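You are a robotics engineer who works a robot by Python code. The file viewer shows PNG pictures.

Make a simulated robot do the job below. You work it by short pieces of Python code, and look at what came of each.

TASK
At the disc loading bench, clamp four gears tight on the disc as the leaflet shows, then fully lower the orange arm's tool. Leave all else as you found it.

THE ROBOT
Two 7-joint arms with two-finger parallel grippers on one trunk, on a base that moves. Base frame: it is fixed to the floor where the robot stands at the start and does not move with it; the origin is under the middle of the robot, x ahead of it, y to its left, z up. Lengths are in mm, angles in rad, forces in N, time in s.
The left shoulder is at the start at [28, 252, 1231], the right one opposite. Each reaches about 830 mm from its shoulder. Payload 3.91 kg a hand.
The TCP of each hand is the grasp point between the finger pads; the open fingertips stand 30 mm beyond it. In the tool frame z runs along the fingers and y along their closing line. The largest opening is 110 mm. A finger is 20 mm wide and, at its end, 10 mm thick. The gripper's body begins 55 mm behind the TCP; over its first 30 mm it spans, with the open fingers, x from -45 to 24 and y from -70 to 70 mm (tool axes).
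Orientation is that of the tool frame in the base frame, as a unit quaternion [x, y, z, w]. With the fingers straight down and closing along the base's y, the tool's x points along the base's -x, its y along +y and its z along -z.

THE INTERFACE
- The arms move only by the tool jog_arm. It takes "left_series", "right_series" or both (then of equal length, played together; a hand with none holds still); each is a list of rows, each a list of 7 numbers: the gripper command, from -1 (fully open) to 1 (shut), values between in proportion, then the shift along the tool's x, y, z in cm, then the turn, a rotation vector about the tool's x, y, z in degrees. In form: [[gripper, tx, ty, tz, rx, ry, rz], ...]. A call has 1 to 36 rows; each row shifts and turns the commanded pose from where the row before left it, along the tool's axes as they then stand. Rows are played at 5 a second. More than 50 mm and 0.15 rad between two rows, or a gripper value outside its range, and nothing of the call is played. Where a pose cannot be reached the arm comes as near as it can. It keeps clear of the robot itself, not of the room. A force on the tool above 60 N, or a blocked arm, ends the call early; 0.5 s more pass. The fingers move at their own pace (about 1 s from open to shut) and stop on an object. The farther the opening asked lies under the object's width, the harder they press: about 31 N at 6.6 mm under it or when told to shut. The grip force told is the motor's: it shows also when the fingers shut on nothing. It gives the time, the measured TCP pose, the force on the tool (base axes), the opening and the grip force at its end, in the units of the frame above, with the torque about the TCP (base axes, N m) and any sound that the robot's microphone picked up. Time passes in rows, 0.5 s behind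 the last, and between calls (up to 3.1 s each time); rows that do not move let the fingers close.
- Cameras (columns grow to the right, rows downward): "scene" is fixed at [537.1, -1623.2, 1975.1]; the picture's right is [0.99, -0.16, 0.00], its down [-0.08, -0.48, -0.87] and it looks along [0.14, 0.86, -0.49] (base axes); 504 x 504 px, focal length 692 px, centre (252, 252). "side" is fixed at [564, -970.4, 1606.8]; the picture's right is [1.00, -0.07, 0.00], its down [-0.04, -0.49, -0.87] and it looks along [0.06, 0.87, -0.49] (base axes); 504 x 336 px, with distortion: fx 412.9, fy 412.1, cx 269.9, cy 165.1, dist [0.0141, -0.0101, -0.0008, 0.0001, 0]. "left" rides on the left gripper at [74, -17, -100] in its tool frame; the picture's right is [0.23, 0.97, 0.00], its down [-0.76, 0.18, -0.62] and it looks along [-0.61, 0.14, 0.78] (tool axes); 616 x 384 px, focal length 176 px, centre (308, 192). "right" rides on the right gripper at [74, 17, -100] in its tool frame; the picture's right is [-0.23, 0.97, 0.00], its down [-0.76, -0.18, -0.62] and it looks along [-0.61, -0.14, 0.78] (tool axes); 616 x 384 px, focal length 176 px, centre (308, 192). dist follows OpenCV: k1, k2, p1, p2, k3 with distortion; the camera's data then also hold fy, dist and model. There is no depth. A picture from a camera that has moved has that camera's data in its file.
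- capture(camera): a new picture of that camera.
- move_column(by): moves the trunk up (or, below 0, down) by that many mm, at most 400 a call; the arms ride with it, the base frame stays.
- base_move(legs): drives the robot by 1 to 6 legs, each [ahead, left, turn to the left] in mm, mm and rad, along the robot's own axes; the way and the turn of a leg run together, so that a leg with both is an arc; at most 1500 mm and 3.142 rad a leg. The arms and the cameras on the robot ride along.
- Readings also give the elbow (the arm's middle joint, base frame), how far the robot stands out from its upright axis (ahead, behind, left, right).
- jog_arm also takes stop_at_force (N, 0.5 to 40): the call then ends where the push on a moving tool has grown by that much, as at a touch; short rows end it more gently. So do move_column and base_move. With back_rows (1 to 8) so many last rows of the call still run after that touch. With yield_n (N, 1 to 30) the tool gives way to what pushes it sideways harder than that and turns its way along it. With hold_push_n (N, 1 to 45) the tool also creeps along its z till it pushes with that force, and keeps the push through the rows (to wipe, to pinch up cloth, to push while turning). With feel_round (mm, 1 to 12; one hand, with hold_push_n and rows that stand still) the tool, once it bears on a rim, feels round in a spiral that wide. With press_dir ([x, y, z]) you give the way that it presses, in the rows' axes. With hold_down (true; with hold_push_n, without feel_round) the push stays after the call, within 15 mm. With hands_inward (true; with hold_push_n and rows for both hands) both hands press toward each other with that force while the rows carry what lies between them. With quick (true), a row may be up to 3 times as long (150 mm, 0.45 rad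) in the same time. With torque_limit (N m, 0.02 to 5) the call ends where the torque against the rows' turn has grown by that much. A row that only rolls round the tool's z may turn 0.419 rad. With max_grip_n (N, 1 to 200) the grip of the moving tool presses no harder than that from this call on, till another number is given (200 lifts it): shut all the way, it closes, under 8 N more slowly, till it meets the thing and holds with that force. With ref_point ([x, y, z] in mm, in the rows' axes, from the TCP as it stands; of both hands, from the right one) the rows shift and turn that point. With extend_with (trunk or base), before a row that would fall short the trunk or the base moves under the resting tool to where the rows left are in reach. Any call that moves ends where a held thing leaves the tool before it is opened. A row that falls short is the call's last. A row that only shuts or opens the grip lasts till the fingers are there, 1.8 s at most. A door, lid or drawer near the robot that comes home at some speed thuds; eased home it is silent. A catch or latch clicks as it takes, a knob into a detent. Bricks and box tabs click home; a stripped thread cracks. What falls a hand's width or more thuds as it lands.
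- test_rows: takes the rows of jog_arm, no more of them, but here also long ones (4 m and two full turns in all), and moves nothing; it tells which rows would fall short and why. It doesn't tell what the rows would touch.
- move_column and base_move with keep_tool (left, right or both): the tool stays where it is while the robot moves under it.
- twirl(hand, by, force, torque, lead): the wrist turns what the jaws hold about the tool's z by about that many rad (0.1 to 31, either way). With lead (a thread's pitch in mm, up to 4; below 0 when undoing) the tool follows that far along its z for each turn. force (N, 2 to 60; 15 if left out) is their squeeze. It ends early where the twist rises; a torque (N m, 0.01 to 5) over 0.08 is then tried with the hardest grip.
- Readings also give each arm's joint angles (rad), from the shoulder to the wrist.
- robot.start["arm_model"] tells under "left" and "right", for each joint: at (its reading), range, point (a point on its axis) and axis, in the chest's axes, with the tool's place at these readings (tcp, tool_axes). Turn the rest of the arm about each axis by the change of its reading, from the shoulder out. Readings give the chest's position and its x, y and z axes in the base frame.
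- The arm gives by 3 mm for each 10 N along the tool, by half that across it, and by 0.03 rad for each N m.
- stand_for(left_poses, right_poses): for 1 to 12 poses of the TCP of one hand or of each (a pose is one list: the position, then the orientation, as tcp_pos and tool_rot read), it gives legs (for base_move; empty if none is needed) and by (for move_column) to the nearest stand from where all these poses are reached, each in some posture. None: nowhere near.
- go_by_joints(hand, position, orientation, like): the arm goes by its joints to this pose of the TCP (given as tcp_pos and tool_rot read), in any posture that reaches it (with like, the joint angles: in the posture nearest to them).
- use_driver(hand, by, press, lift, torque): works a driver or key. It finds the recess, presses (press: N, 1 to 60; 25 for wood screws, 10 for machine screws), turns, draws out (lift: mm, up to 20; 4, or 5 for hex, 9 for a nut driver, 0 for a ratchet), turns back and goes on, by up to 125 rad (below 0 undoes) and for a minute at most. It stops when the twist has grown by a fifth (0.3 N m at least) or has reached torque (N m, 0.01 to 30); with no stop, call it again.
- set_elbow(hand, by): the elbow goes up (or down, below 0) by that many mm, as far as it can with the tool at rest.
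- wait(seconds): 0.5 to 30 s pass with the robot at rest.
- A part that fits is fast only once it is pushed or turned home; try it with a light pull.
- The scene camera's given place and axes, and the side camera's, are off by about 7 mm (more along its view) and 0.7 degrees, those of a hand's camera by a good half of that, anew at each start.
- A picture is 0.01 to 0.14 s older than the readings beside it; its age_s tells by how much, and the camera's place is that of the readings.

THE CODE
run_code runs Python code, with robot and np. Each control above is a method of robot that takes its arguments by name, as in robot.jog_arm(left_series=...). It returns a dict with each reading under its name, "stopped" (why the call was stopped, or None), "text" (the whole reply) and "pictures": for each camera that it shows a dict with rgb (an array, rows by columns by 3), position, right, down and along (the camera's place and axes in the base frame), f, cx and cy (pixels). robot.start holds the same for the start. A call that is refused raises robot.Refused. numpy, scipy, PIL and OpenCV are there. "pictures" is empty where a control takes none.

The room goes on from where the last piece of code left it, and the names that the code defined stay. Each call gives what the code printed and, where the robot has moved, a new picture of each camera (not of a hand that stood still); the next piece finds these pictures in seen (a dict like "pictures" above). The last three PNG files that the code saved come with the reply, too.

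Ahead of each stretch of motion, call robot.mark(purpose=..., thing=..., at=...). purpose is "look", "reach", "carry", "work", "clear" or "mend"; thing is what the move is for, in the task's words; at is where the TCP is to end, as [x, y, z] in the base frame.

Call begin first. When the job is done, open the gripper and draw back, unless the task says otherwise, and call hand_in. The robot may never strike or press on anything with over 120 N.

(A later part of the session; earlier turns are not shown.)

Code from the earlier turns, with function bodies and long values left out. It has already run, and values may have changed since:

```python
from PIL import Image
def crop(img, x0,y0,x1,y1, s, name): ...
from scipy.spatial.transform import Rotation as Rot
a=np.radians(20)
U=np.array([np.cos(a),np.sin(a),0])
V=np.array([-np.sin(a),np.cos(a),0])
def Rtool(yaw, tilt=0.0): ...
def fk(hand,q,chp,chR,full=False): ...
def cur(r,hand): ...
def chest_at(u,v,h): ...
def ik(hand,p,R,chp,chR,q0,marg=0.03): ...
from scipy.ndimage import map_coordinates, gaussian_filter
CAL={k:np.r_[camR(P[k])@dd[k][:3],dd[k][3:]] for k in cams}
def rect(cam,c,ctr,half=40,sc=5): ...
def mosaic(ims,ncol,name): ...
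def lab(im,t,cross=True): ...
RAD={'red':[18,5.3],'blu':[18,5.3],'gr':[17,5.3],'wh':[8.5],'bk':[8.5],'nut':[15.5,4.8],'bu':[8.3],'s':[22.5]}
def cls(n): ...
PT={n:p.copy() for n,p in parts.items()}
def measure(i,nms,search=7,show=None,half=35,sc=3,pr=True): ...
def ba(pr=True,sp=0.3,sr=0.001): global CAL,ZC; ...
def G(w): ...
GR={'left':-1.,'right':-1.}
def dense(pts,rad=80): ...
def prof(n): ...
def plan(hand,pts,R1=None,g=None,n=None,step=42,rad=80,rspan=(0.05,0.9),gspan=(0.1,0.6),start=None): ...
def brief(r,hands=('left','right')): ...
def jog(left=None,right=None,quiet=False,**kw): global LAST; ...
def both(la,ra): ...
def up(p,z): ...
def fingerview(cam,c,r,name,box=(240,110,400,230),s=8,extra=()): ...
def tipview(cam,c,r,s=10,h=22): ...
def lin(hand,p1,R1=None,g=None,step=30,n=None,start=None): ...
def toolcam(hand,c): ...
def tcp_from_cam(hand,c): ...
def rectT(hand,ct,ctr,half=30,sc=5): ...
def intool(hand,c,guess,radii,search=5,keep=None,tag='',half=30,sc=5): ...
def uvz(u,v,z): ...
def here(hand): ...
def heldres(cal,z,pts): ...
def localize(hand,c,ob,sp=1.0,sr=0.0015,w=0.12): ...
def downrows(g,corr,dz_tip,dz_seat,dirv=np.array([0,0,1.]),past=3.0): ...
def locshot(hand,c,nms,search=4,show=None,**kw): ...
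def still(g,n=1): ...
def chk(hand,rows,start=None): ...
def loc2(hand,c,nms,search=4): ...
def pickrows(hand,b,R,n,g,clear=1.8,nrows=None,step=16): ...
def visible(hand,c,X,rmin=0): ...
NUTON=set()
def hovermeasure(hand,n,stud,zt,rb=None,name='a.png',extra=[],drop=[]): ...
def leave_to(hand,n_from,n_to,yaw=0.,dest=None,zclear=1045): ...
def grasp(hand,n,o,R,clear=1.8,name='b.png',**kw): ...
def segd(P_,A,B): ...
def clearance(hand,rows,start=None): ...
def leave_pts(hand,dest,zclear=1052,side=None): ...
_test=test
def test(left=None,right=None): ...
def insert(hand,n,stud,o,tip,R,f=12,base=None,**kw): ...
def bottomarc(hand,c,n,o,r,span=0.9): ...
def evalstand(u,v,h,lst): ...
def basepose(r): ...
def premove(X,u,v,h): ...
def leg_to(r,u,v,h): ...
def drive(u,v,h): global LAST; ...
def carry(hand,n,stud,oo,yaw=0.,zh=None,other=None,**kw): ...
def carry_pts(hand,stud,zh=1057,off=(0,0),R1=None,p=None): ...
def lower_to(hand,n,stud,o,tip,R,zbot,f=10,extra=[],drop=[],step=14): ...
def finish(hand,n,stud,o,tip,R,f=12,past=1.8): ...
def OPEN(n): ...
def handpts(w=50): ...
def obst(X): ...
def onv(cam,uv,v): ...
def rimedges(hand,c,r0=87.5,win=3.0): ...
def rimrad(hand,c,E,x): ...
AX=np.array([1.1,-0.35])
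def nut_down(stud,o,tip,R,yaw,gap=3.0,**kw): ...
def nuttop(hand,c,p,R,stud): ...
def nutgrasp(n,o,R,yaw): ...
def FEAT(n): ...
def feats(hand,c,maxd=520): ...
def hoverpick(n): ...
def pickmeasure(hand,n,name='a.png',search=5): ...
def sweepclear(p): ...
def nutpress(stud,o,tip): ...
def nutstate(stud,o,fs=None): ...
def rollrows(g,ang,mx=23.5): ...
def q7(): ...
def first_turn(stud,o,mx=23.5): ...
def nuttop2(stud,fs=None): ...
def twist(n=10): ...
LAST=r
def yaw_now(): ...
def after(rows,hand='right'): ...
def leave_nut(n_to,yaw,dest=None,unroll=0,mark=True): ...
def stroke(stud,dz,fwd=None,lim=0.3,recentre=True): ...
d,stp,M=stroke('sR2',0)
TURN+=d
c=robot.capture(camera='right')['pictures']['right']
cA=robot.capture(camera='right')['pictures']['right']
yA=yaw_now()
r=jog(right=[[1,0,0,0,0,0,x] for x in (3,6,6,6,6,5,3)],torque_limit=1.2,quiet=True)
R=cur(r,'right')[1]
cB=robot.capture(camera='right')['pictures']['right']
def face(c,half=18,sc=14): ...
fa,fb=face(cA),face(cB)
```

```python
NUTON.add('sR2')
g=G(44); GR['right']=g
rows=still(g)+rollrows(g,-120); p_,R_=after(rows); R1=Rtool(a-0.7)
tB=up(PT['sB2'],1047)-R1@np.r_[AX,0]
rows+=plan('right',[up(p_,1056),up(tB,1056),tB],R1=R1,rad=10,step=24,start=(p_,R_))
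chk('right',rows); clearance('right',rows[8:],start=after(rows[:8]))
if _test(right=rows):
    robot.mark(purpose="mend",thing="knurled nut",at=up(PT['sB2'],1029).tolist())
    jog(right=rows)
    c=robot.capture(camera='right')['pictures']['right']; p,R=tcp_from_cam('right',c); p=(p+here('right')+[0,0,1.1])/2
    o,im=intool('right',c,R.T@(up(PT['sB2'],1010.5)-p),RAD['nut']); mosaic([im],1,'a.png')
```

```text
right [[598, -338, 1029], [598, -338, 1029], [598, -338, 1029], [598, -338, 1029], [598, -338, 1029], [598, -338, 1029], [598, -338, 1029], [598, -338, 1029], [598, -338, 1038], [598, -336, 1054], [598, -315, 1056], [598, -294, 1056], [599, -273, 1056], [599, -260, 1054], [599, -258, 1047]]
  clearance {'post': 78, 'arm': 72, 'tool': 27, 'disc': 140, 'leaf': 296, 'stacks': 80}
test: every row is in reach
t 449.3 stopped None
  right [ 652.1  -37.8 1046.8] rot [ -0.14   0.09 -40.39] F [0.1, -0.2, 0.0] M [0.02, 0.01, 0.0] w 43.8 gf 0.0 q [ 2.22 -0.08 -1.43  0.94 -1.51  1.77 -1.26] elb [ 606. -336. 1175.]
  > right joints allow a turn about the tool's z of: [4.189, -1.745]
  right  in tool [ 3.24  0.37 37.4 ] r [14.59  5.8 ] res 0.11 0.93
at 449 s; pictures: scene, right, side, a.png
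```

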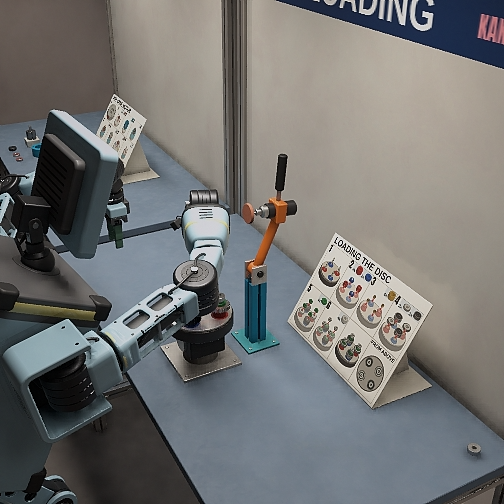

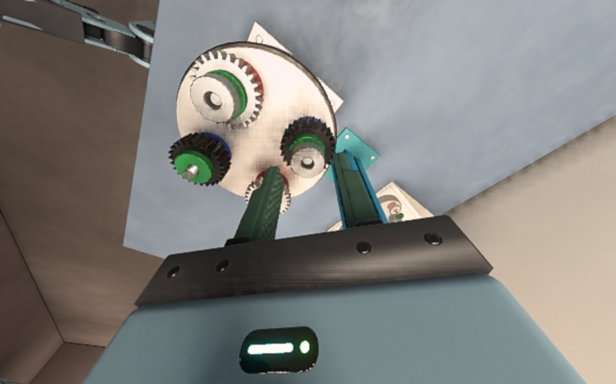

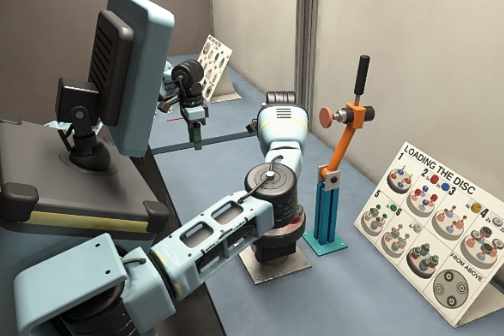

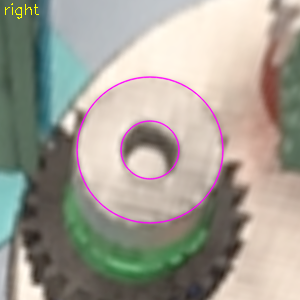

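```python
d=0.85*(o[:2]-AX); dz=o[2]-18.8
rows=[[G(42),float(d[0]/10*f1),float(d[1]/10*f1),float(dz/10*f2),0,0,0] for f1,f2 in((0.7,0.35),(0.3,0.45),(0,0.2))]+still(G(36))+still(1)+[[1,0,0,0,0,0,x] for x in (3,5,6,6,5,4,3,2)]
robot.mark(purpose="mend",thing="knurled nut",at=up(PT['sB2'],1029).tolist())
r=jog(right=rows,torque_limit=1.2); R=cur(r,'right')[1]; print((R.T@r['right_moment']).round(2),np.degrees(yaw_now()))
PIV=uvz(724.5,-298,1034); Z=np.array([0,0,1.])
hdir=(6.0*U+90.5*Z); hdir/=np.linalg.norm(hdir); HG=uvz(799.3,-298,1298)
def lever_pose(ang,camtip=False,fwd=0.0,rise=0.0):
    zt=V*np.cos(fwd)+np.cross(V,hdir)*np.sin(fwd); xt=hdir if camtip else -hdir
    R0=np.c_[xt,np.cross(zt,xt),zt]; R0=R0@Rot.from_euler('y',rise).as_matrix()
    Q=Rot.from_rotvec(-V*ang).as_matrix()
    return PIV+Q@(HG-PIV),Q@R0
print(lever_pose(np.radians(95))[0]@U,lever_pose(np.radians(95))[0][2],np.cross(V,hdir)@U)
for F3 in [(185,-672,a+0.5)]:
    evalstand(*F3,[('right','nutD',-0.4,836),('right','sB1',0.0,1058),('right','sB1',1.5,1058)])
    c_,C=chest_at(*F3); c_=c_+[0,0,3]
    for camtip in (False,True):
      for fwd in (0,0.3):
        q=np.array([2.1,0.8,-1.3,1.2,-0.5,0.8,-1.0])
        for ang in (0,30,60,95):
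            p,R=lever_pose(np.radians(ang),camtip,fwd); q,e=ik('right',p,R,c_,C,q); o_=fk('right',q,c_,C,True)
            print(camtip,fwd,ang,round(e,1),q.round(2),'elb',round(o_[2][3]@U),round(o_[2][3]@V),round(o_[2][3][2]),'d',round(np.linalg.norm(o_[2][5]-o_[2][1])))
```

```text
t 453.0 stopped None
  right [ 650.   -36.9 1029. ] rot [  0.2    0.28 -73.64] F [0.9, 2.9, -0.7] M [0.1, 0.03, 0.41] w 29.1 gf 30.7 q [ 2.19 -0.07 -1.45  0.98 -1.52  1.73 -0.66] elb [ 609. -340. 1166.]
  > right joints allow a turn about the tool's z of: [3.665, -2.269]
[-0.03  0.1  -0.41] -73.64254085998445
454.9853501462544 1085.5062473318808 0.9978094835113565
right nutD 836 0.0 [ 1.88  1.02 -1.59  0.9  -1.54  1.37 -2.37] elb 665 -1002 1085 d 603
right sB1 1058 0.0 [ 2.32 -0.18 -1.49  1.23 -1.34  1.68 -1.21] elb 595 -634 1206 d 558
right sB1 1058 0.0 [ 2.28 -0.18 -1.43  1.23 -1.41  1.73 -2.7 ] elb 597 -631 1193 d 558
False 0 0 0.0 [ 2.56  0.2  -2.01  0.93  0.48  0.44  1.75] elb 645 -754 1267 d 599
False 0 30 0.0 [ 2.63  0.32 -1.82  1.52  0.18 -0.05  1.47] elb 646 -796 1290 d 506
False 0 60 0.0 [ 2.69  0.23 -1.89  1.89 -0.06 -0.5   1.26] elb 627 -772 1308 d 423
False 0 95 0.0 [ 2.62 -0.07 -2.13  2.05 -0.28 -0.99  0.9 ] elb 594 -680 1284 d 385
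False 0.3 0 0.0 [ 2.52  0.27 -1.79  1.17 -1.84  0.15 -2.37] elb 655 -772 1261 d 567
False 0.3 30 0.0 [ 2.3   0.3  -1.41  1.66 -2.81  0.6  -2.19] elb 676 -772 1204 d 477
False 0.3 60 35.2 [ 1.98  0.18 -1.17  1.93 -2.83  0.8  -2.97] elb 672 -730 1104 d 415
False 0.3 95 107.2 [ 2.37  0.07 -1.7   2.04 -2.83  0.91 -2.97] elb 642 -702 1220 d 387
True 0 0 0.0 [ 2.31  0.24 -1.45  0.93 -0.57  0.46 -0.79] elb 669 -752 1207 d 599
True 0 30 0.0 [ 2.23  0.31 -1.25  1.52 -1.9   0.42 -0.02] elb 681 -773 1184 d 506
True 0 60 0.0 [ 2.05  0.22 -1.22  1.89 -2.61  0.69  0.05] elb 676 -741 1127 d 423
True 0 95 2.7 [ 0.85 -0.37 -0.75  2.04 -2.83  1.01 -1.77] elb 409 -677 846 d 386
True 0.3 0 0.0 [ 2.22  0.26 -1.23  1.17 -1.97  0.45  0.42] elb 676 -756 1181 d 567
True 0.3 30 0.0 [ 2.07  0.23 -1.11  1.66 -2.71  0.69  0.55] elb 678 -746 1137 d 477
True 0.3 60 11.8 [ 1.24 -0.37 -0.58  1.94 -2.83  0.9  -0.94] elb 497 -633 915 d 413
True 0.3 95 0.0 [ 0.87 -0.21 -0.86  1.98 -2.83  0.5  -1.65] elb 441 -715 831 d 403
at 453 s; pictures: scene, right, side
```

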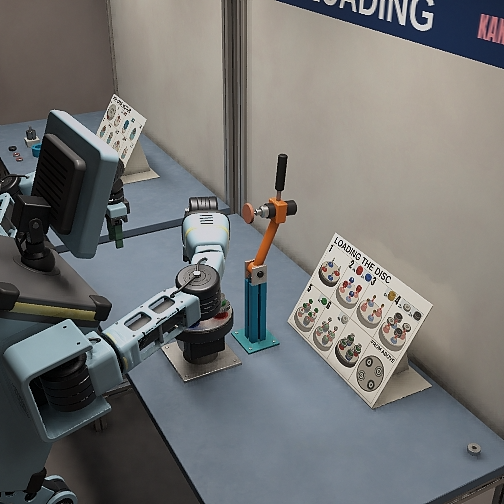

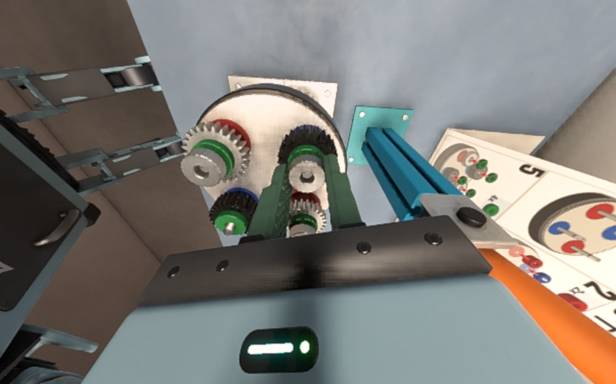

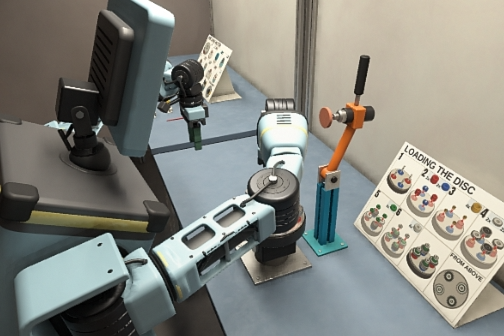

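```python
import io,contextlib
from PIL import Image
for c in ['scene','side']:
    im=robot.capture(camera=c)['pictures'][c]['rgb']
    Image.fromarray(im).resize((im.shape[1]*2,im.shape[0]*2),Image.LANCZOS).save(c+'.png')
```

```text
at 453 s; pictures: scene.png, side.png
```

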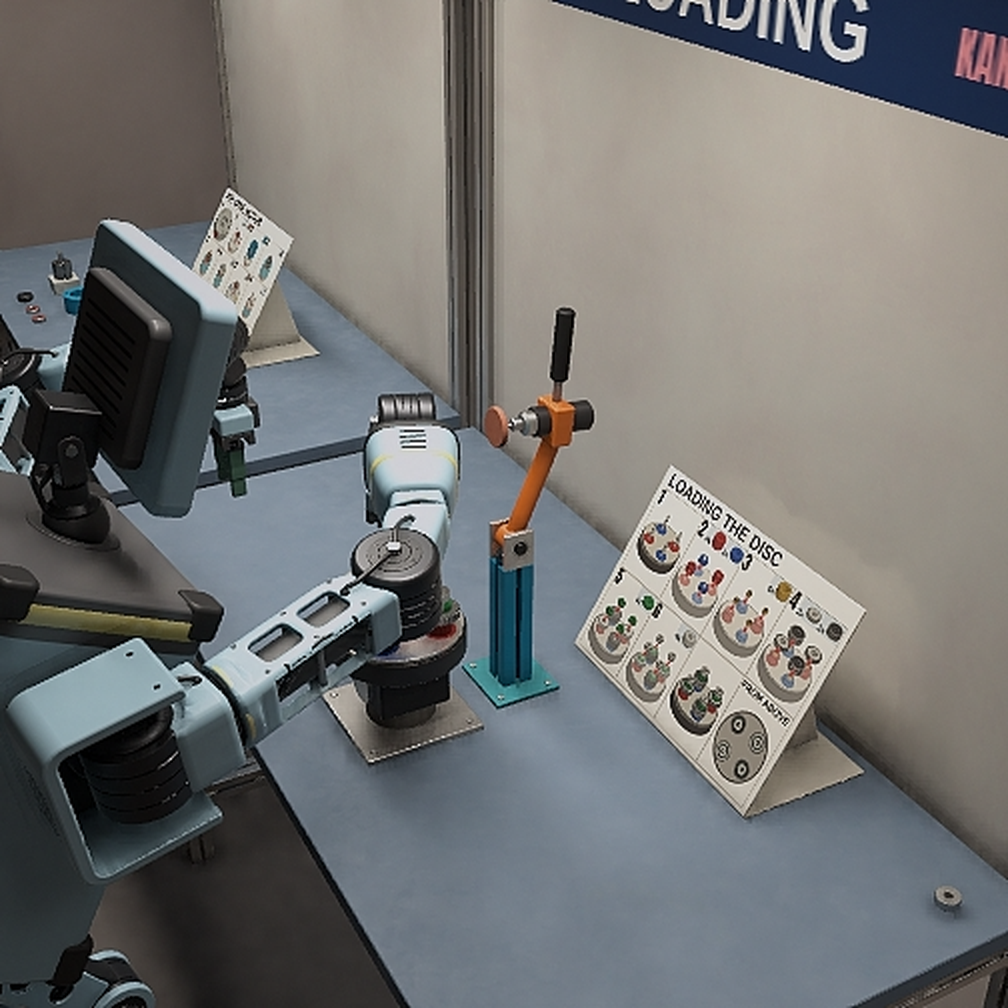

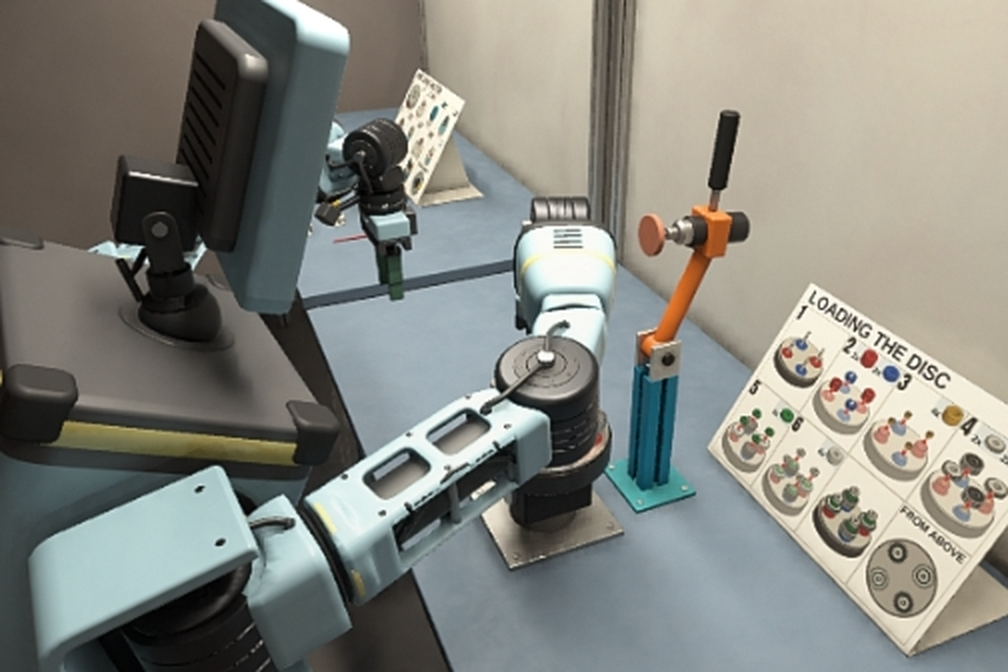

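```python
for st in [(185,-672,a+0.5),(190,-665,a+0.58),(170,-660,a+0.5),(160,-650,a+0.45),(175,-680,a+0.58),(150,-690,a+0.5),(137,-513,a+0.33)]:
    print(st[0],st[1],round(st[2]-a,2))
    evalstand(*st,[('right','nutD',-0.4,836),('right','nutD',-0.4,880),('right','sB1',0.6,1029),('right','sB1',0.6,1060)])
```

```text
185 -672 0.5
right nutD 836 0.0 [ 1.88  1.02 -1.59  0.9  -1.54  1.37 -2.37] elb 665 -1002 1085 d 603
right nutD 880 0.0 [ 1.97  1.05 -1.59  0.95 -1.55  1.46 -2.35] elb 663 -1009 1103 d 597
right sB1 1029 0.0 [ 2.25 -0.17 -1.49  1.26 -1.41  1.67 -1.79] elb 601 -633 1184 d 552
right sB1 1060 0.0 [ 2.3  -0.18 -1.46  1.23 -1.37  1.71 -1.81] elb 595 -633 1201 d 558
190 -665 0.58
right nutD 836 0.0 [ 1.87  1.2  -1.61  1.03 -1.52  1.35 -2.33] elb 669 -1010 1092 d 586
right nutD 880 0.0 [ 1.96  1.23 -1.6   1.08 -1.54  1.45 -2.32] elb 666 -1017 1107 d 580
right sB1 1029 0.0 [ 2.25 -0.05 -1.5   1.41 -1.39  1.66 -1.69] elb 631 -623 1186 d 526
right sB1 1060 0.0 [ 2.3  -0.05 -1.47  1.38 -1.35  1.7  -1.7 ] elb 626 -623 1203 d 533
170 -660 0.5
right nutD 836 0.0 [ 1.88  0.96 -1.58  0.74 -1.53  1.39 -2.47] elb 658 -972 1081 d 619
right nutD 880 0.0 [ 1.96  0.99 -1.58  0.8  -1.55  1.47 -2.44] elb 656 -981 1101 d 613
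right sB1 1029 0.0 [ 2.25 -0.12 -1.49  1.31 -1.41  1.67 -1.8 ] elb 598 -634 1184 d 545
right sB1 1060 0.0 [ 2.3  -0.13 -1.46  1.27 -1.37  1.71 -1.82] elb 592 -633 1201 d 551
160 -650 0.45
right nutD 836 0.0 [ 1.88  0.76 -1.55  0.43 -1.53  1.41 -2.63] elb 652 -923 1075 d 638
right nutD 880 0.0 [ 1.97  0.82 -1.57  0.54 -1.55  1.48 -2.57] elb 650 -940 1097 d 633
right sB1 1029 0.0 [ 2.25 -0.15 -1.49  1.28 -1.41  1.67 -1.85] elb 583 -638 1183 d 550
right sB1 1060 0.0 [ 2.3  -0.16 -1.46  1.24 -1.37  1.71 -1.87] elb 577 -637 1200 d 556
175 -680 0.58
right nutD 836 0.0 [ 1.87  1.13 -1.6   0.93 -1.52  1.36 -2.36] elb 666 -1003 1088 d 599
right nutD 880 0.0 [ 1.96  1.16 -1.59  0.98 -1.54  1.46 -2.34] elb 664 -1010 1104 d 593
right sB1 1029 0.0 [ 2.25 -0.08 -1.5   1.31 -1.41  1.67 -1.76] elb 610 -630 1183 d 544
right sB1 1060 0.0 [ 2.3  -0.09 -1.47  1.27 -1.37  1.71 -1.78] elb 604 -630 1200 d 551
150 -690 0.5
right nutD 836 0.0 [ 1.88  0.79 -1.56  0.49 -1.53  1.4  -2.55] elb 653 -947 1076 d 636
right nutD 880 0.0 [ 1.97  0.84 -1.57  0.58 -1.55  1.48 -2.5 ] elb 652 -962 1098 d 630
right sB1 1029 0.0 [ 2.24 -0.21 -1.5   1.08 -1.43  1.68 -1.93] elb 558 -642 1180 d 579
right sB1 1060 0.0 [ 2.29 -0.22 -1.47  1.04 -1.4   1.73 -1.95] elb 551 -641 1197 d 585
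137 -513 0.33
right nutD 836 47.3 [ 1.87  0.69 -1.38  0.19 -1.68  1.28 -2.91] elb 600 -819 1073 d 643
right nutD 880 43.7 [ 1.96  0.69 -1.46  0.19 -1.64  1.35 -2.92] elb 603 -819 1095 d 643
right sB1 1029 0.0 [ 2.25  0.13 -1.48  1.71 -1.37  1.66 -1.81] elb 596 -635 1187 d 465
right sB1 1060 0.0 [ 2.3   0.12 -1.44  1.68 -1.32  1.7  -1.82] elb 591 -634 1204 d 473
at 453 s; pictures: none, as the robot has not moved
```

```python
P=robot.start['pictures']
print(P.keys(), robot.start['stands out'])
ims=[Image.fromarray(P[k]['rgb']).resize((1232,768),Image.LANCZOS) for k in('left','right')]
M=Image.new('RGB',(1232,1536)); M.paste(ims[0],(0,0)); M.paste(ims[1],(0,768)); M.save('a.png')
Image.fromarray(P['scene']['rgb']).resize((1008,1008),Image.LANCZOS).save('b.png')
for k in P: print(k,P[k]['position'],P[k]['along'])
print(CAL.keys())
```

```text
dict_keys(['scene', 'right', 'left', 'side']) [461.0, 280.0, 439.0, 489.0]
scene [  537.1 -1623.2  1975.1] [ 0.138  0.863 -0.487]
right [ 188.3 -126.4 1437.9] [ 0.607 -0.141 -0.782]
left [ 340.   110.  1469.6] [ 0.607  0.142 -0.782]
side [ 564.  -970.4 1606.8] [ 0.064  0.87  -0.49 ]
dict_keys(['scene', 'side', 'left', 'right'])
at 453 s; pictures: a.png, b.png
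```

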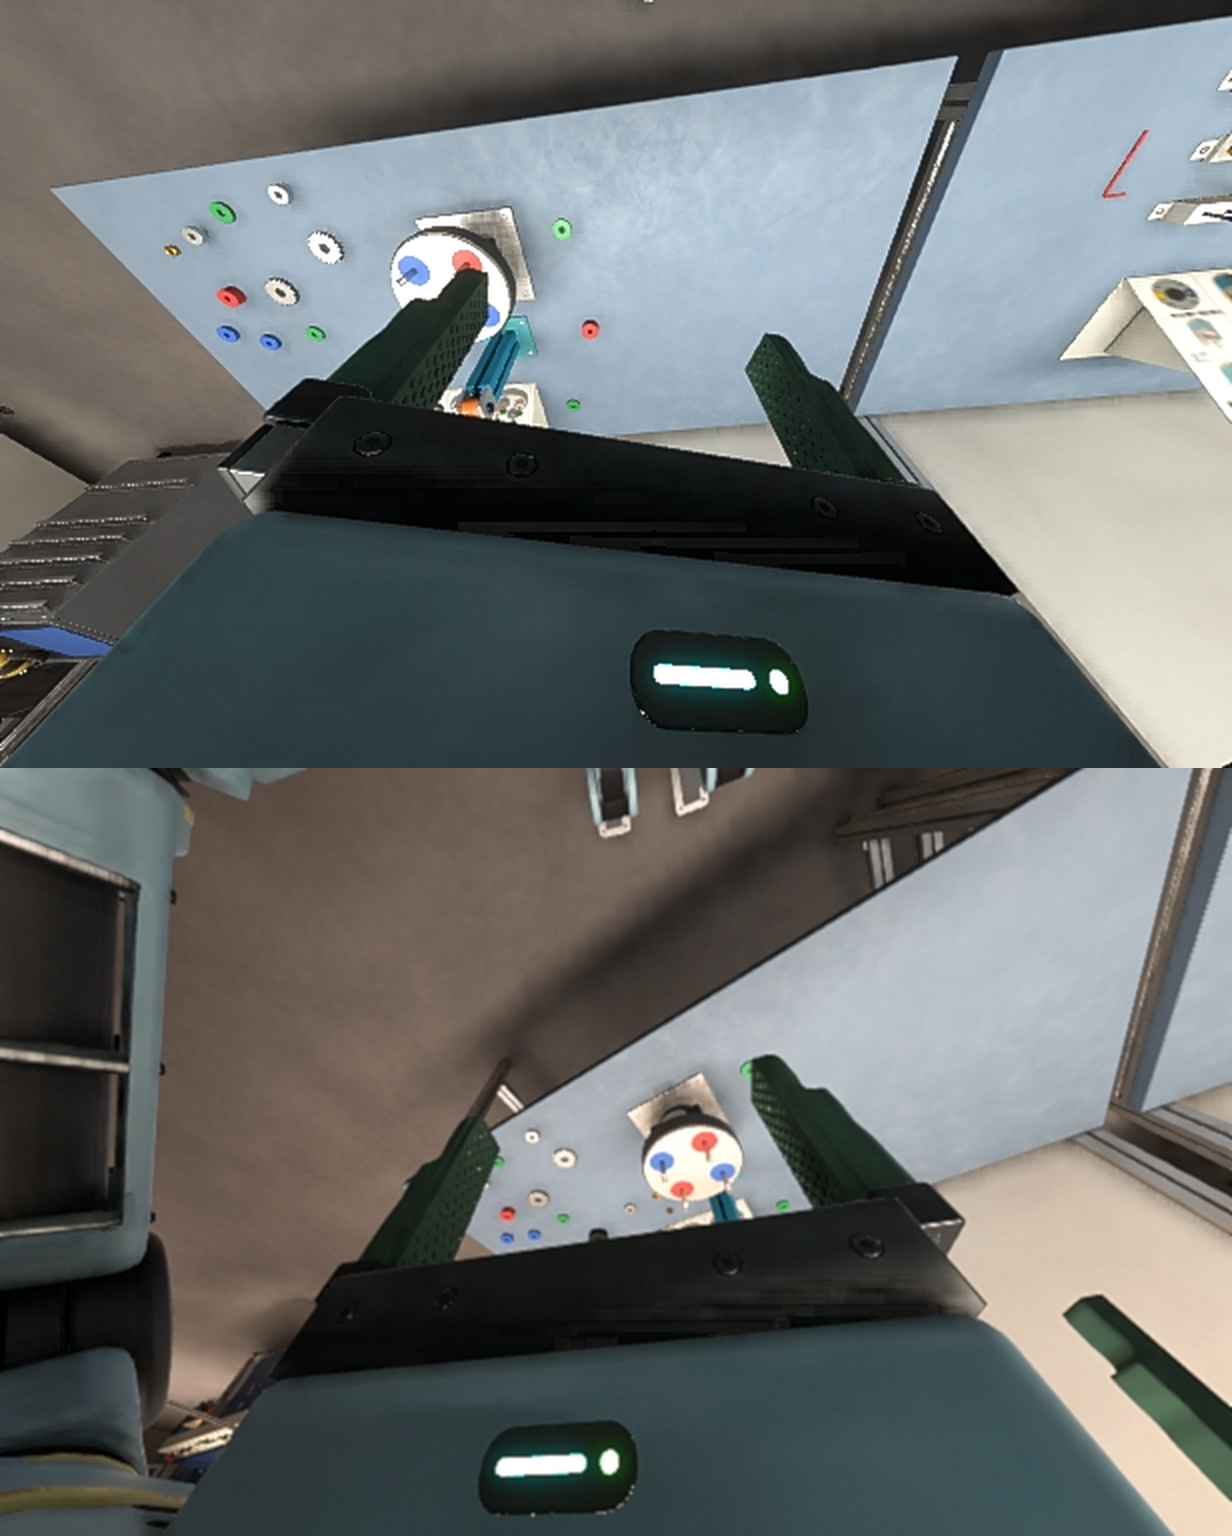

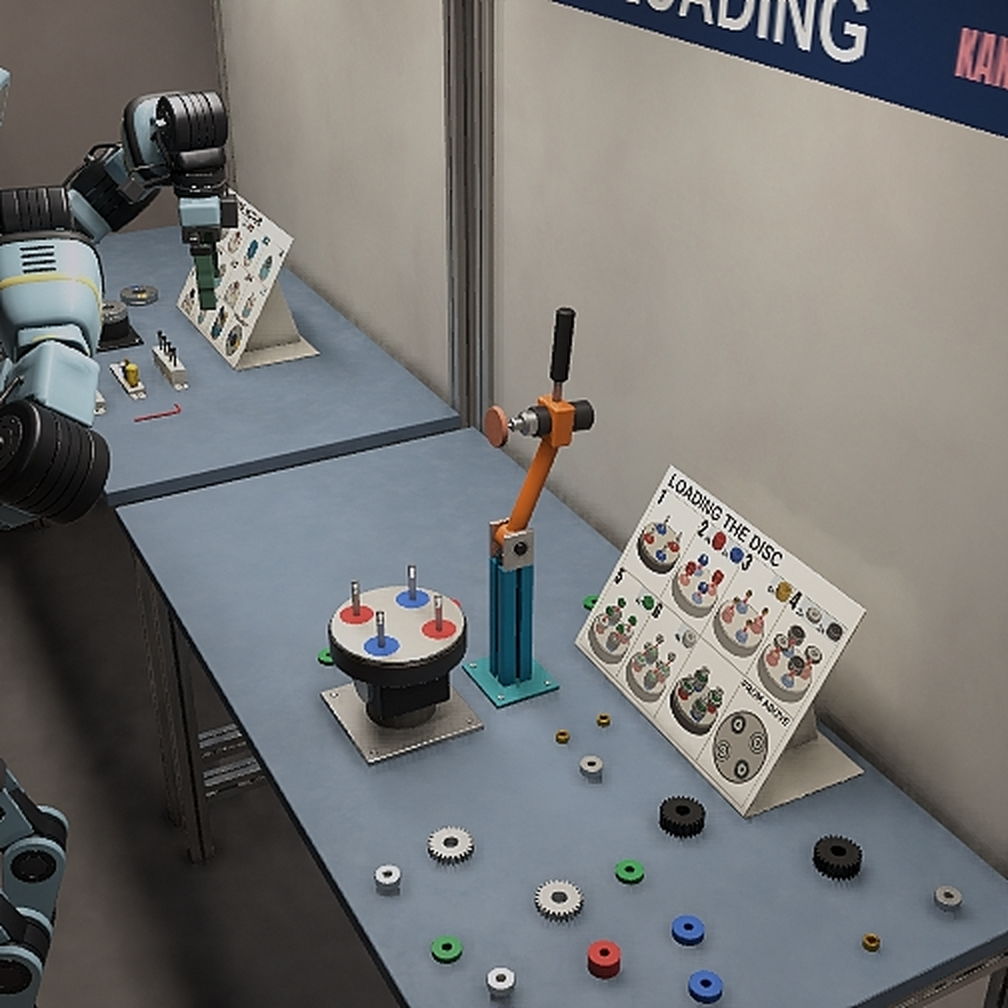

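```python
def hitz(c,px,py,z):
    d=np.array(c['along'])+np.array(c['right'])*(px-c['cx'])/c['f']+np.array(c['down'])*(py-c['cy'])/c['f']
    p=np.array(c['position']); return p+d*(z-p[2])/d[2]
for nm,c,px,py,z in [('FR leg',P['right'],253.5,146,0),('FL leg',P['scene'],101,430,0),('right corner',P['left'],25.5,94,801),('wheel',P['scene'],60,495,80),('wheel front',P['scene'],78,498,80),('knee',P['scene'],34,415,500)]:
    X=hitz(c,px,py,z); print(nm,X.round(),round(X@U),round(X@V))
cl=robot.capture(camera='left')['pictures']['left']; cr=robot.capture(camera='right')['pictures']['right']
M=Image.new('RGB',(1232,1536))
for i,c in enumerate([cl,cr]): M.paste(Image.fromarray(np.clip(255*(c['rgb']/255.)**0.65,0,255).astype('uint8')).resize((1232,768),Image.LANCZOS),(0,768*i))
M.save('a.png')
s=robot.capture(camera='scene')['pictures']['scene']
Image.fromarray(np.clip(255*(s['rgb'][330:504,0:220]/255.)**0.55,0,255).astype('uint8')).resize((1100,870),Image.LANCZOS).save('b.png')
```

```text
FR leg [ 702. -729.    0.] 410 -925
FL leg [266. 524.   0.] 429 401
right corner [ 665. -789.  801.] 355 -968
wheel [147. 138.  80.] 186 80
wheel front [209. 115.  80.] 236 37
knee [129.  79. 500.] 148 30
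at 453 s; pictures: a.png, b.png
```

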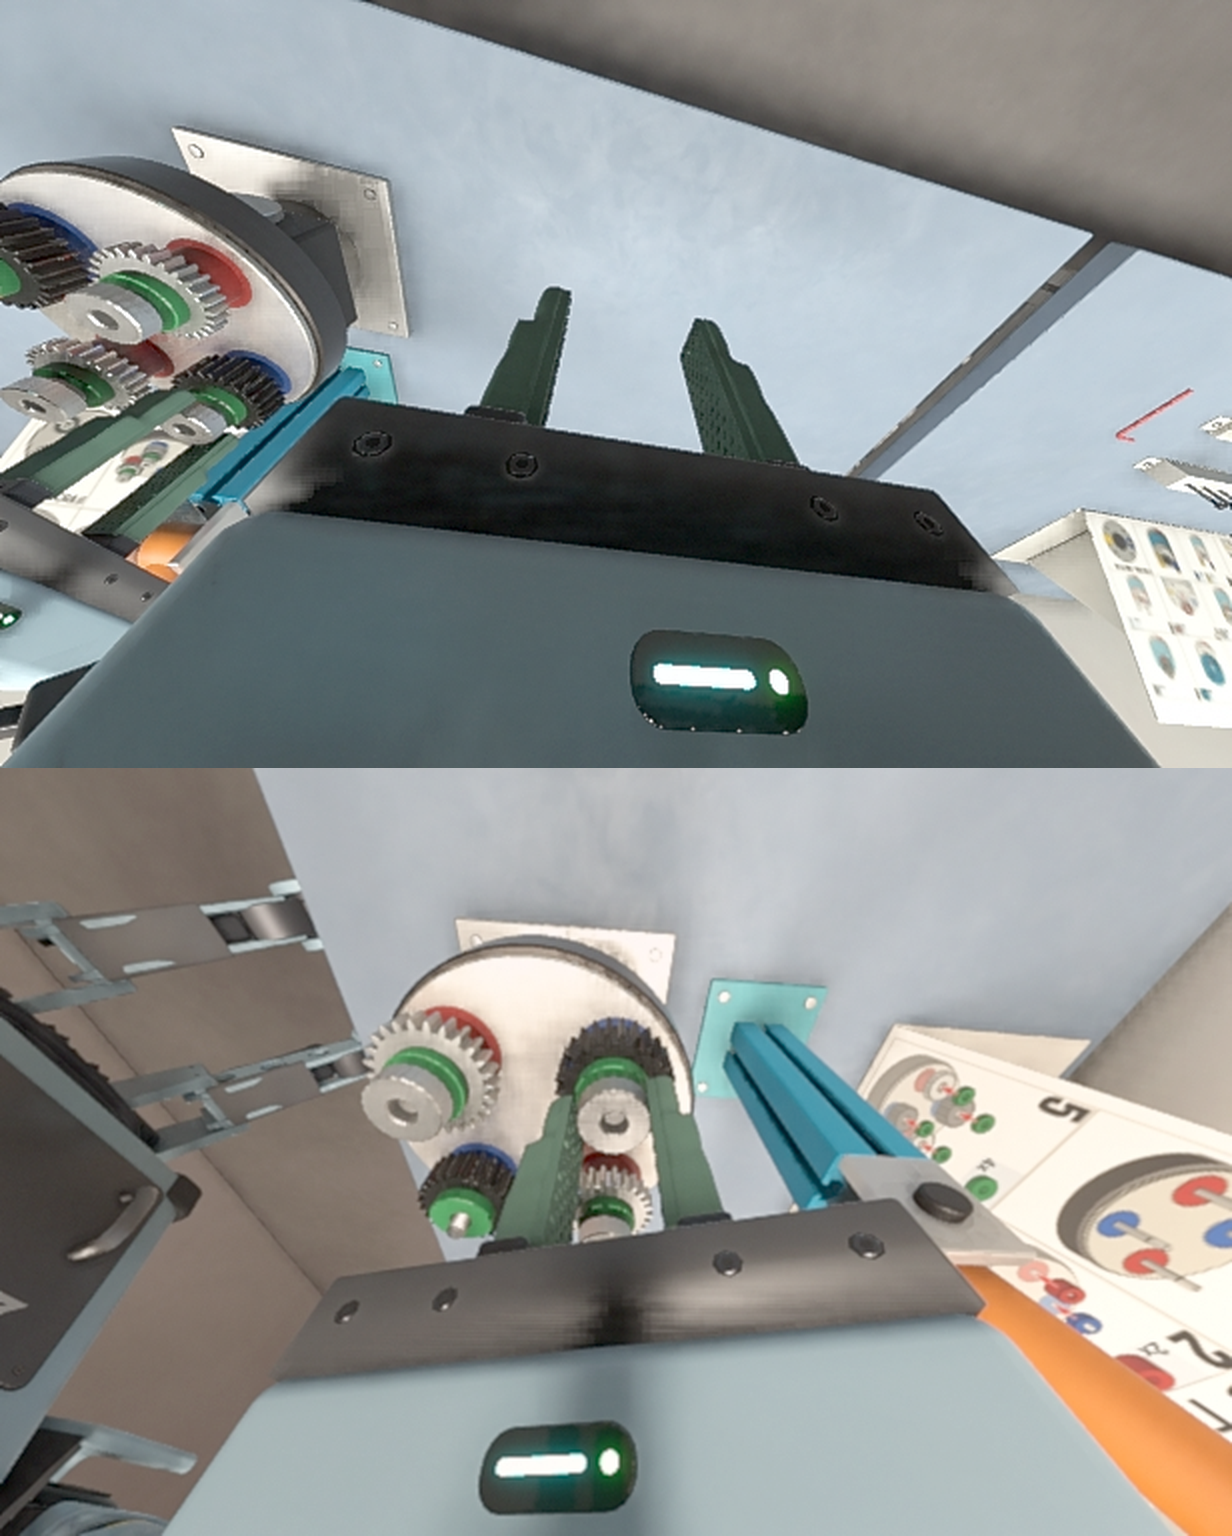

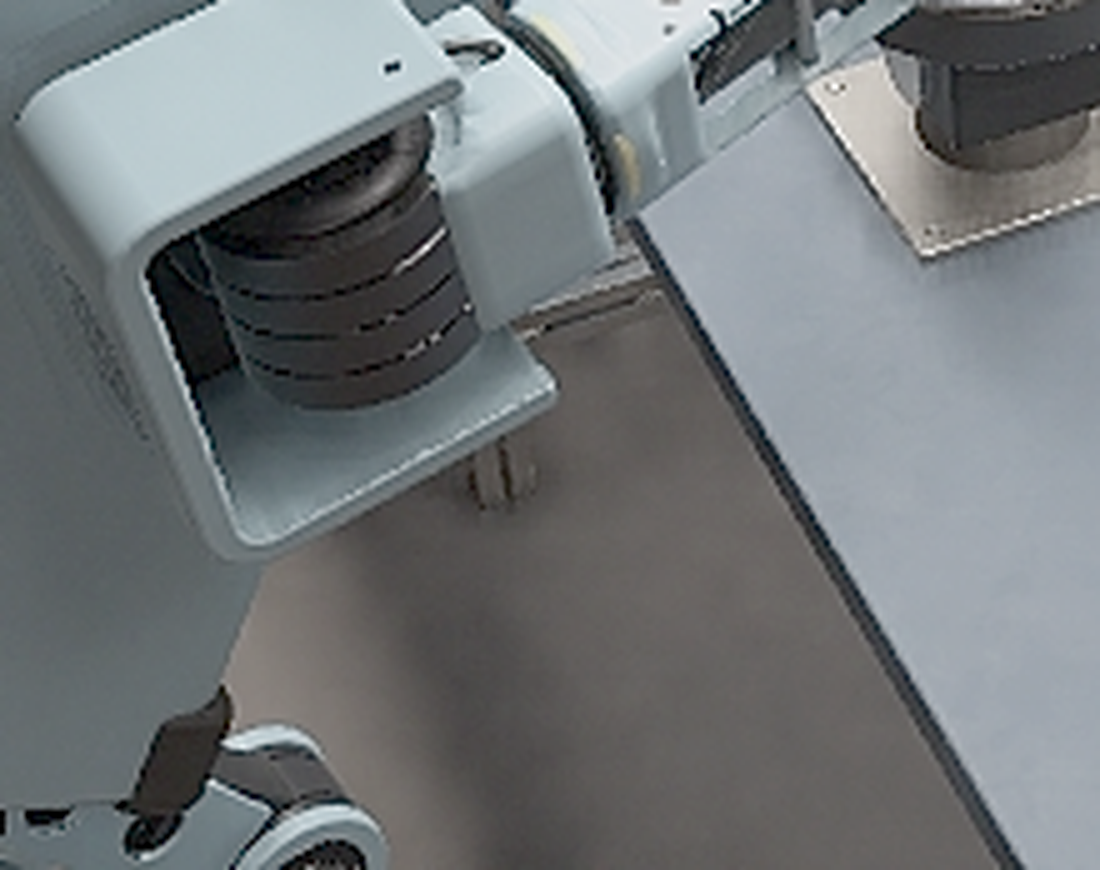

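```python
from PIL import ImageDraw
def prj(c,X):
    d=np.array(X)-np.array(c['position']); z=d@np.array(c['along'])
    return np.array([c['cx']+c['f']*(d@np.array(c['right']))/z, c['cy']+c['f']*(d@np.array(c['down']))/z])
b,th=basepose(LAST)
im=Image.fromarray(np.clip(255*(cr['rgb'][:220,:260]/255.)**0.8,0,255).astype('uint8')).resize((1300,1100),Image.LANCZOS); d=ImageDraw.Draw(im)
for z,col in[(0,'red'),(390,'yellow')]:
    for r in(150,300):
        pts=[tuple(5*prj(cr,b+[r*np.cos(t),r*np.sin(t),z])) for t in np.linspace(0,6.283,60)]; d.line(pts,fill=col)
    d.line([tuple(5*prj(cr,b+[0,0,z])),tuple(5*prj(cr,b+[300*np.cos(th),300*np.sin(th),z]))],fill=col)
im.save('a.png')
c=P['right']
im=Image.fromarray(np.clip(255*(c['rgb'][:200,150:460]/255.)**0.7,0,255).astype('uint8')).resize((1240,800),Image.LANCZOS); d=ImageDraw.Draw(im)
for z,col in[(0,'red'),(390,'yellow')]:
    for r in(150,300):
        pts=[tuple(4*(prj(c,[r*np.cos(t),r*np.sin(t),z])-[150,0])) for t in np.linspace(-1.6,1.6,60)]; d.line(pts,fill=col)
im.save('b.png')
```

```text
at 453 s; pictures: a.png, b.png
```

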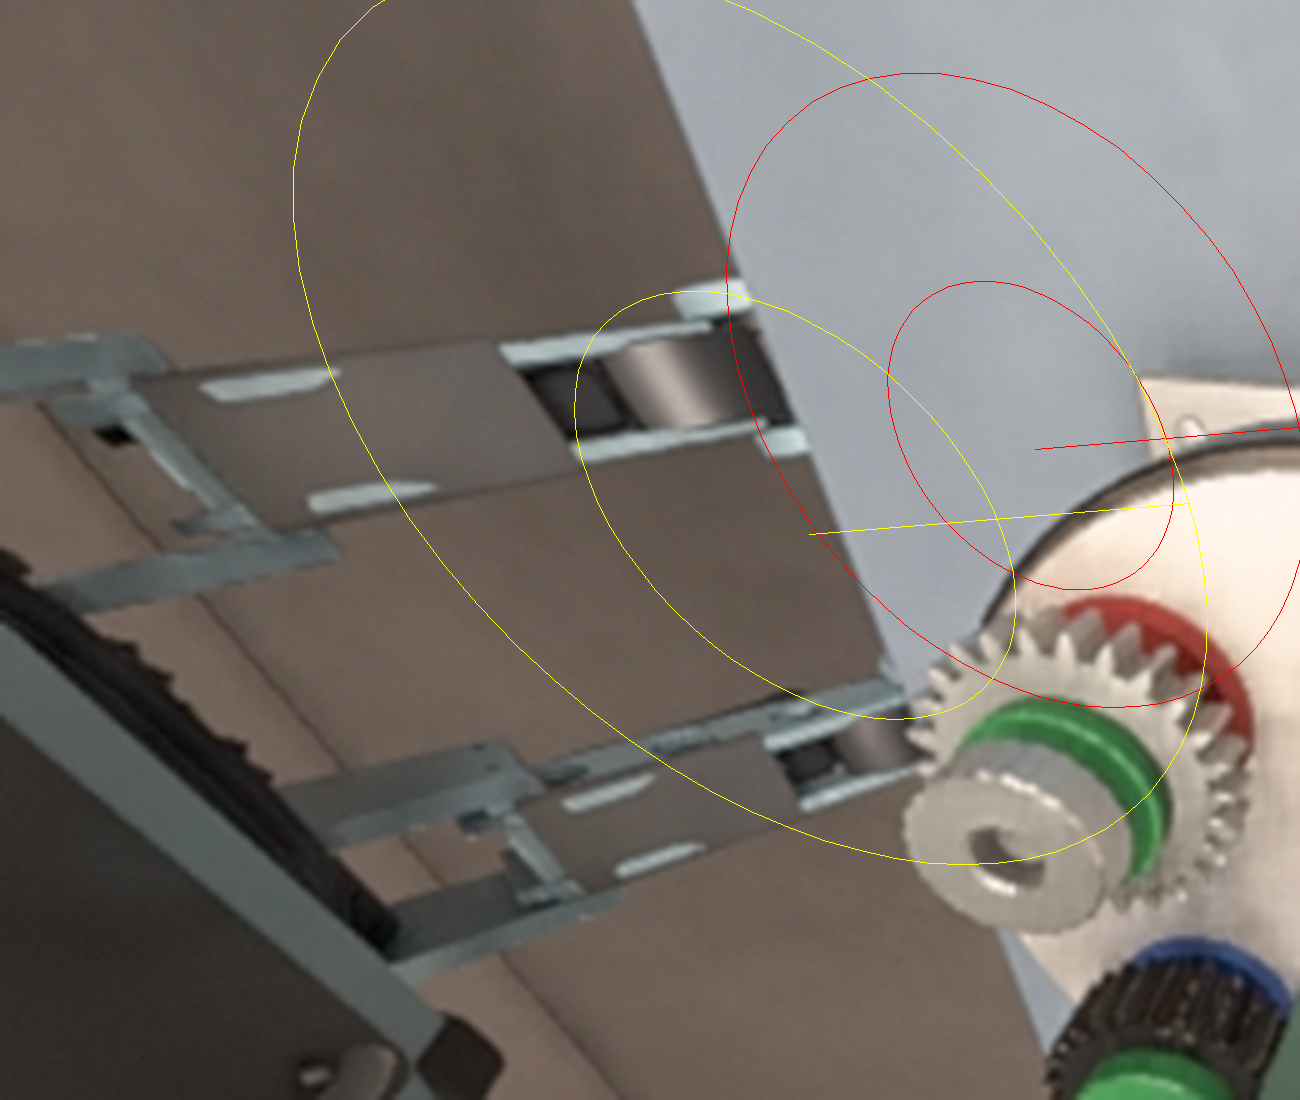

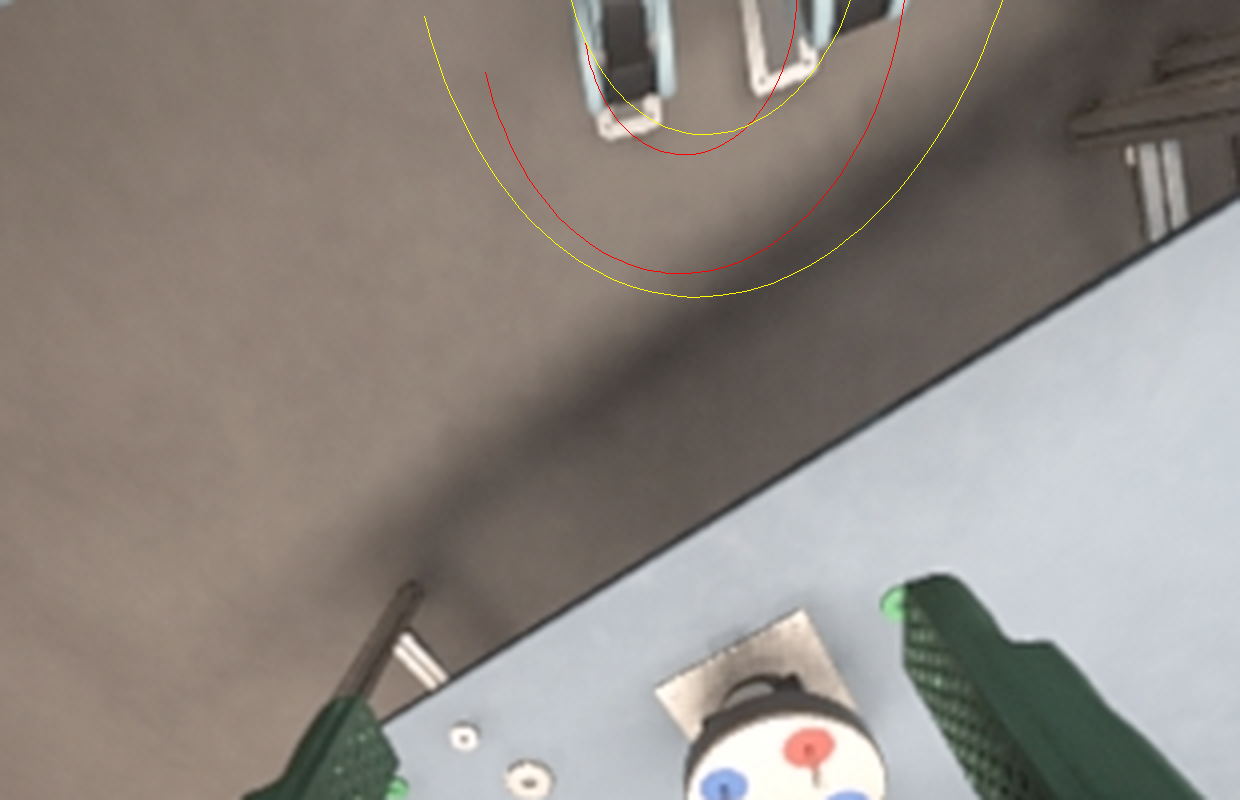

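```python
F3=(185,-665,a+0.58)
dest,dth=premove(up(PT['nutD'],890),*F3); print(dest,dest@U,dest@V,dth,hoverpick('nutD'))
rowsR=leave_nut('nutD',-0.4-dth,dest=dest)
print(rowsR is not None)
g0=GR['left']
rowsL=plan('left',[uvz(370,90,1073)],n=14)
rowsL=still(g0,3)+rowsL; rowsL+=still(g0,len(rowsR)-len(rowsL))
print(len(rowsL),len(rowsR), _test(left=rowsL,right=rowsR))
```

```text
[ 909.15  -673.954  890.   ] 623.81583911461 -944.2569477180228 0.4500658503988658 [1213.198 -536.358  879.6  ]
right [[598, -257, 1029], [598, -258, 1045], [599, -279, 1066], [601, -320, 1067], [602, -361, 1066], [604, -401, 1064], [605, -442, 1060], [607, -482, 1054], [608, -522, 1046], [610, -562, 1038], [611, -601, 1030], [613, -641, 1022], [614, -681, 1013], [615, -721, 1005], [617, -761, 997], [618, -801, 989], [620, -840, 981], [621, -880, 973], [623, -919, 962], [624, -943, 931], [624, -944, 904], [624, -944, 890]]
22
  clearance {'post': 82, 'arm': 74, 'tool': 27, 'disc': 147, 'leaf': 266, 'stacks': 88}
test: every row is in reach
True
test: every row is in reach
22 22 True
at 453 s; pictures: scene, side
```

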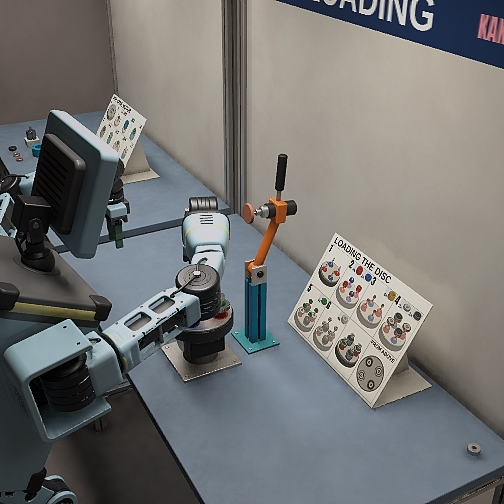

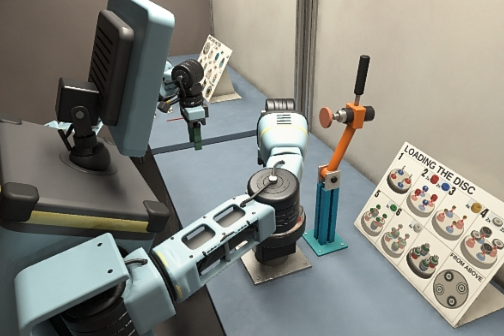

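```python
robot.mark(purpose="reach",thing="knurled nut",at=up(PT['nutD'],836).tolist())
r=jog(left=rowsL,right=rowsR)
if r['stopped'] is None:
    r=drive(*F3)
    print(r['text'])
    o,R=pickmeasure('right','nutD')
```

```text
t 458.1 stopped None
  left [ 318.   211.1 1073.8] rot [-0.28 -0.4   0.28] F [0.4, -0.7, 0.1] M [-0.01, 0.01, 0.02] w 48.4 gf 0.0 q [ 2.28  1.42 -1.36  2.02 -1.34  1.93 -2.61] elb [  30.  233. 1141.]
  right [ 903.5 -677.4  893.8] rot [ -0.05  -0.37 -49.32] F [-0.1, 0.9, -1.7] M [-0.03, 0.0, 0.01] w 45.7 gf 0.1 q [ 1.96  1.26 -1.55  1.12 -1.57  1.48 -2.29] elb [ 607. -750. 1109.]
  > left joints allow a turn about the tool's z of: [0.349, -5.585]
  > right joints allow a turn about the tool's z of: [5.236, -0.698]
t 461.6 stopped None
  left [ 294.9    0.9 1072.1] rot [-0.15 -0.5  26.16] F [-0.1, 0.9, -1.0] M [0.03, -0.05, 0.01] w 48.4 gf 0.1 q [ 2.28  1.42 -1.36  2.02 -1.34  1.93 -2.61] elb [  30. -106. 1146.]
  right [1210.  -540.3  894.4] rot [ -0.05  -0.36 -23.32] F [-0.7, -0.1, 0.3] M [0.02, 0.01, 0.01] w 45.7 gf 0.0 q [ 1.96  1.26 -1.55  1.12 -1.57  1.48 -2.29] elb [ 973. -738. 1109.]
  base 190 -667 0.585
t: 461.6
left_tcp_pos: [294.9, 0.9, 1072.1]
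left_tool_rot: [-0.392, 0.92, -0.002, 0.004]
left_wrist_force: [-0.1, 0.9, -1.0]
left_moment: [0.03, -0.05, 0.01]
left_width: 48.4
left_gripper_force: 0.1
left_joint angles: [2.281, 1.415, -1.356, 2.025, -1.337, 1.932, -2.613]
left_elbow: [29.7, -106.0, 1145.5]
right_tcp_pos: [1210.0, -540.3, 894.4]
right_tool_rot: [0.029, 1.0, -0.001, 0.003]
right_wrist_force: [-0.7, -0.1, 0.3]
right_moment: [0.02, 0.01, 0.01]
right_width: 45.7
right_gripper_force: 0.0
right_joint angles: [1.96, 1.26, -1.55, 1.117, -1.573, 1.485, -2.292]
right_elbow: [973.4, -737.7, 1108.8]
trunk travel left (down, up): [-385.0, 129.0]
robot x, y, heading: [406.7, -561.5, 0.934]
stands out: [556.0, 296.0, 645.0, 684.0]
chest position: [434.7, -523.2, 1130.9]
chest axes: [[0.5245, 0.7092, -0.4712], [-0.8042, 0.5943, -0.0006], [0.2796, 0.3793, 0.882]]
['nutD']
  loc right [1211.17 -541.55  894.87] rot [ -0.06  -0.49 -23.3 ] px [0.02]
  right  in tool [-1.05  5.52 77.27] r [14.26  5.6 ] res 0.12 1.0
  model [-1.09  5.48 77.27]
at 462 s; pictures: scene, right, left, side, a.png
```

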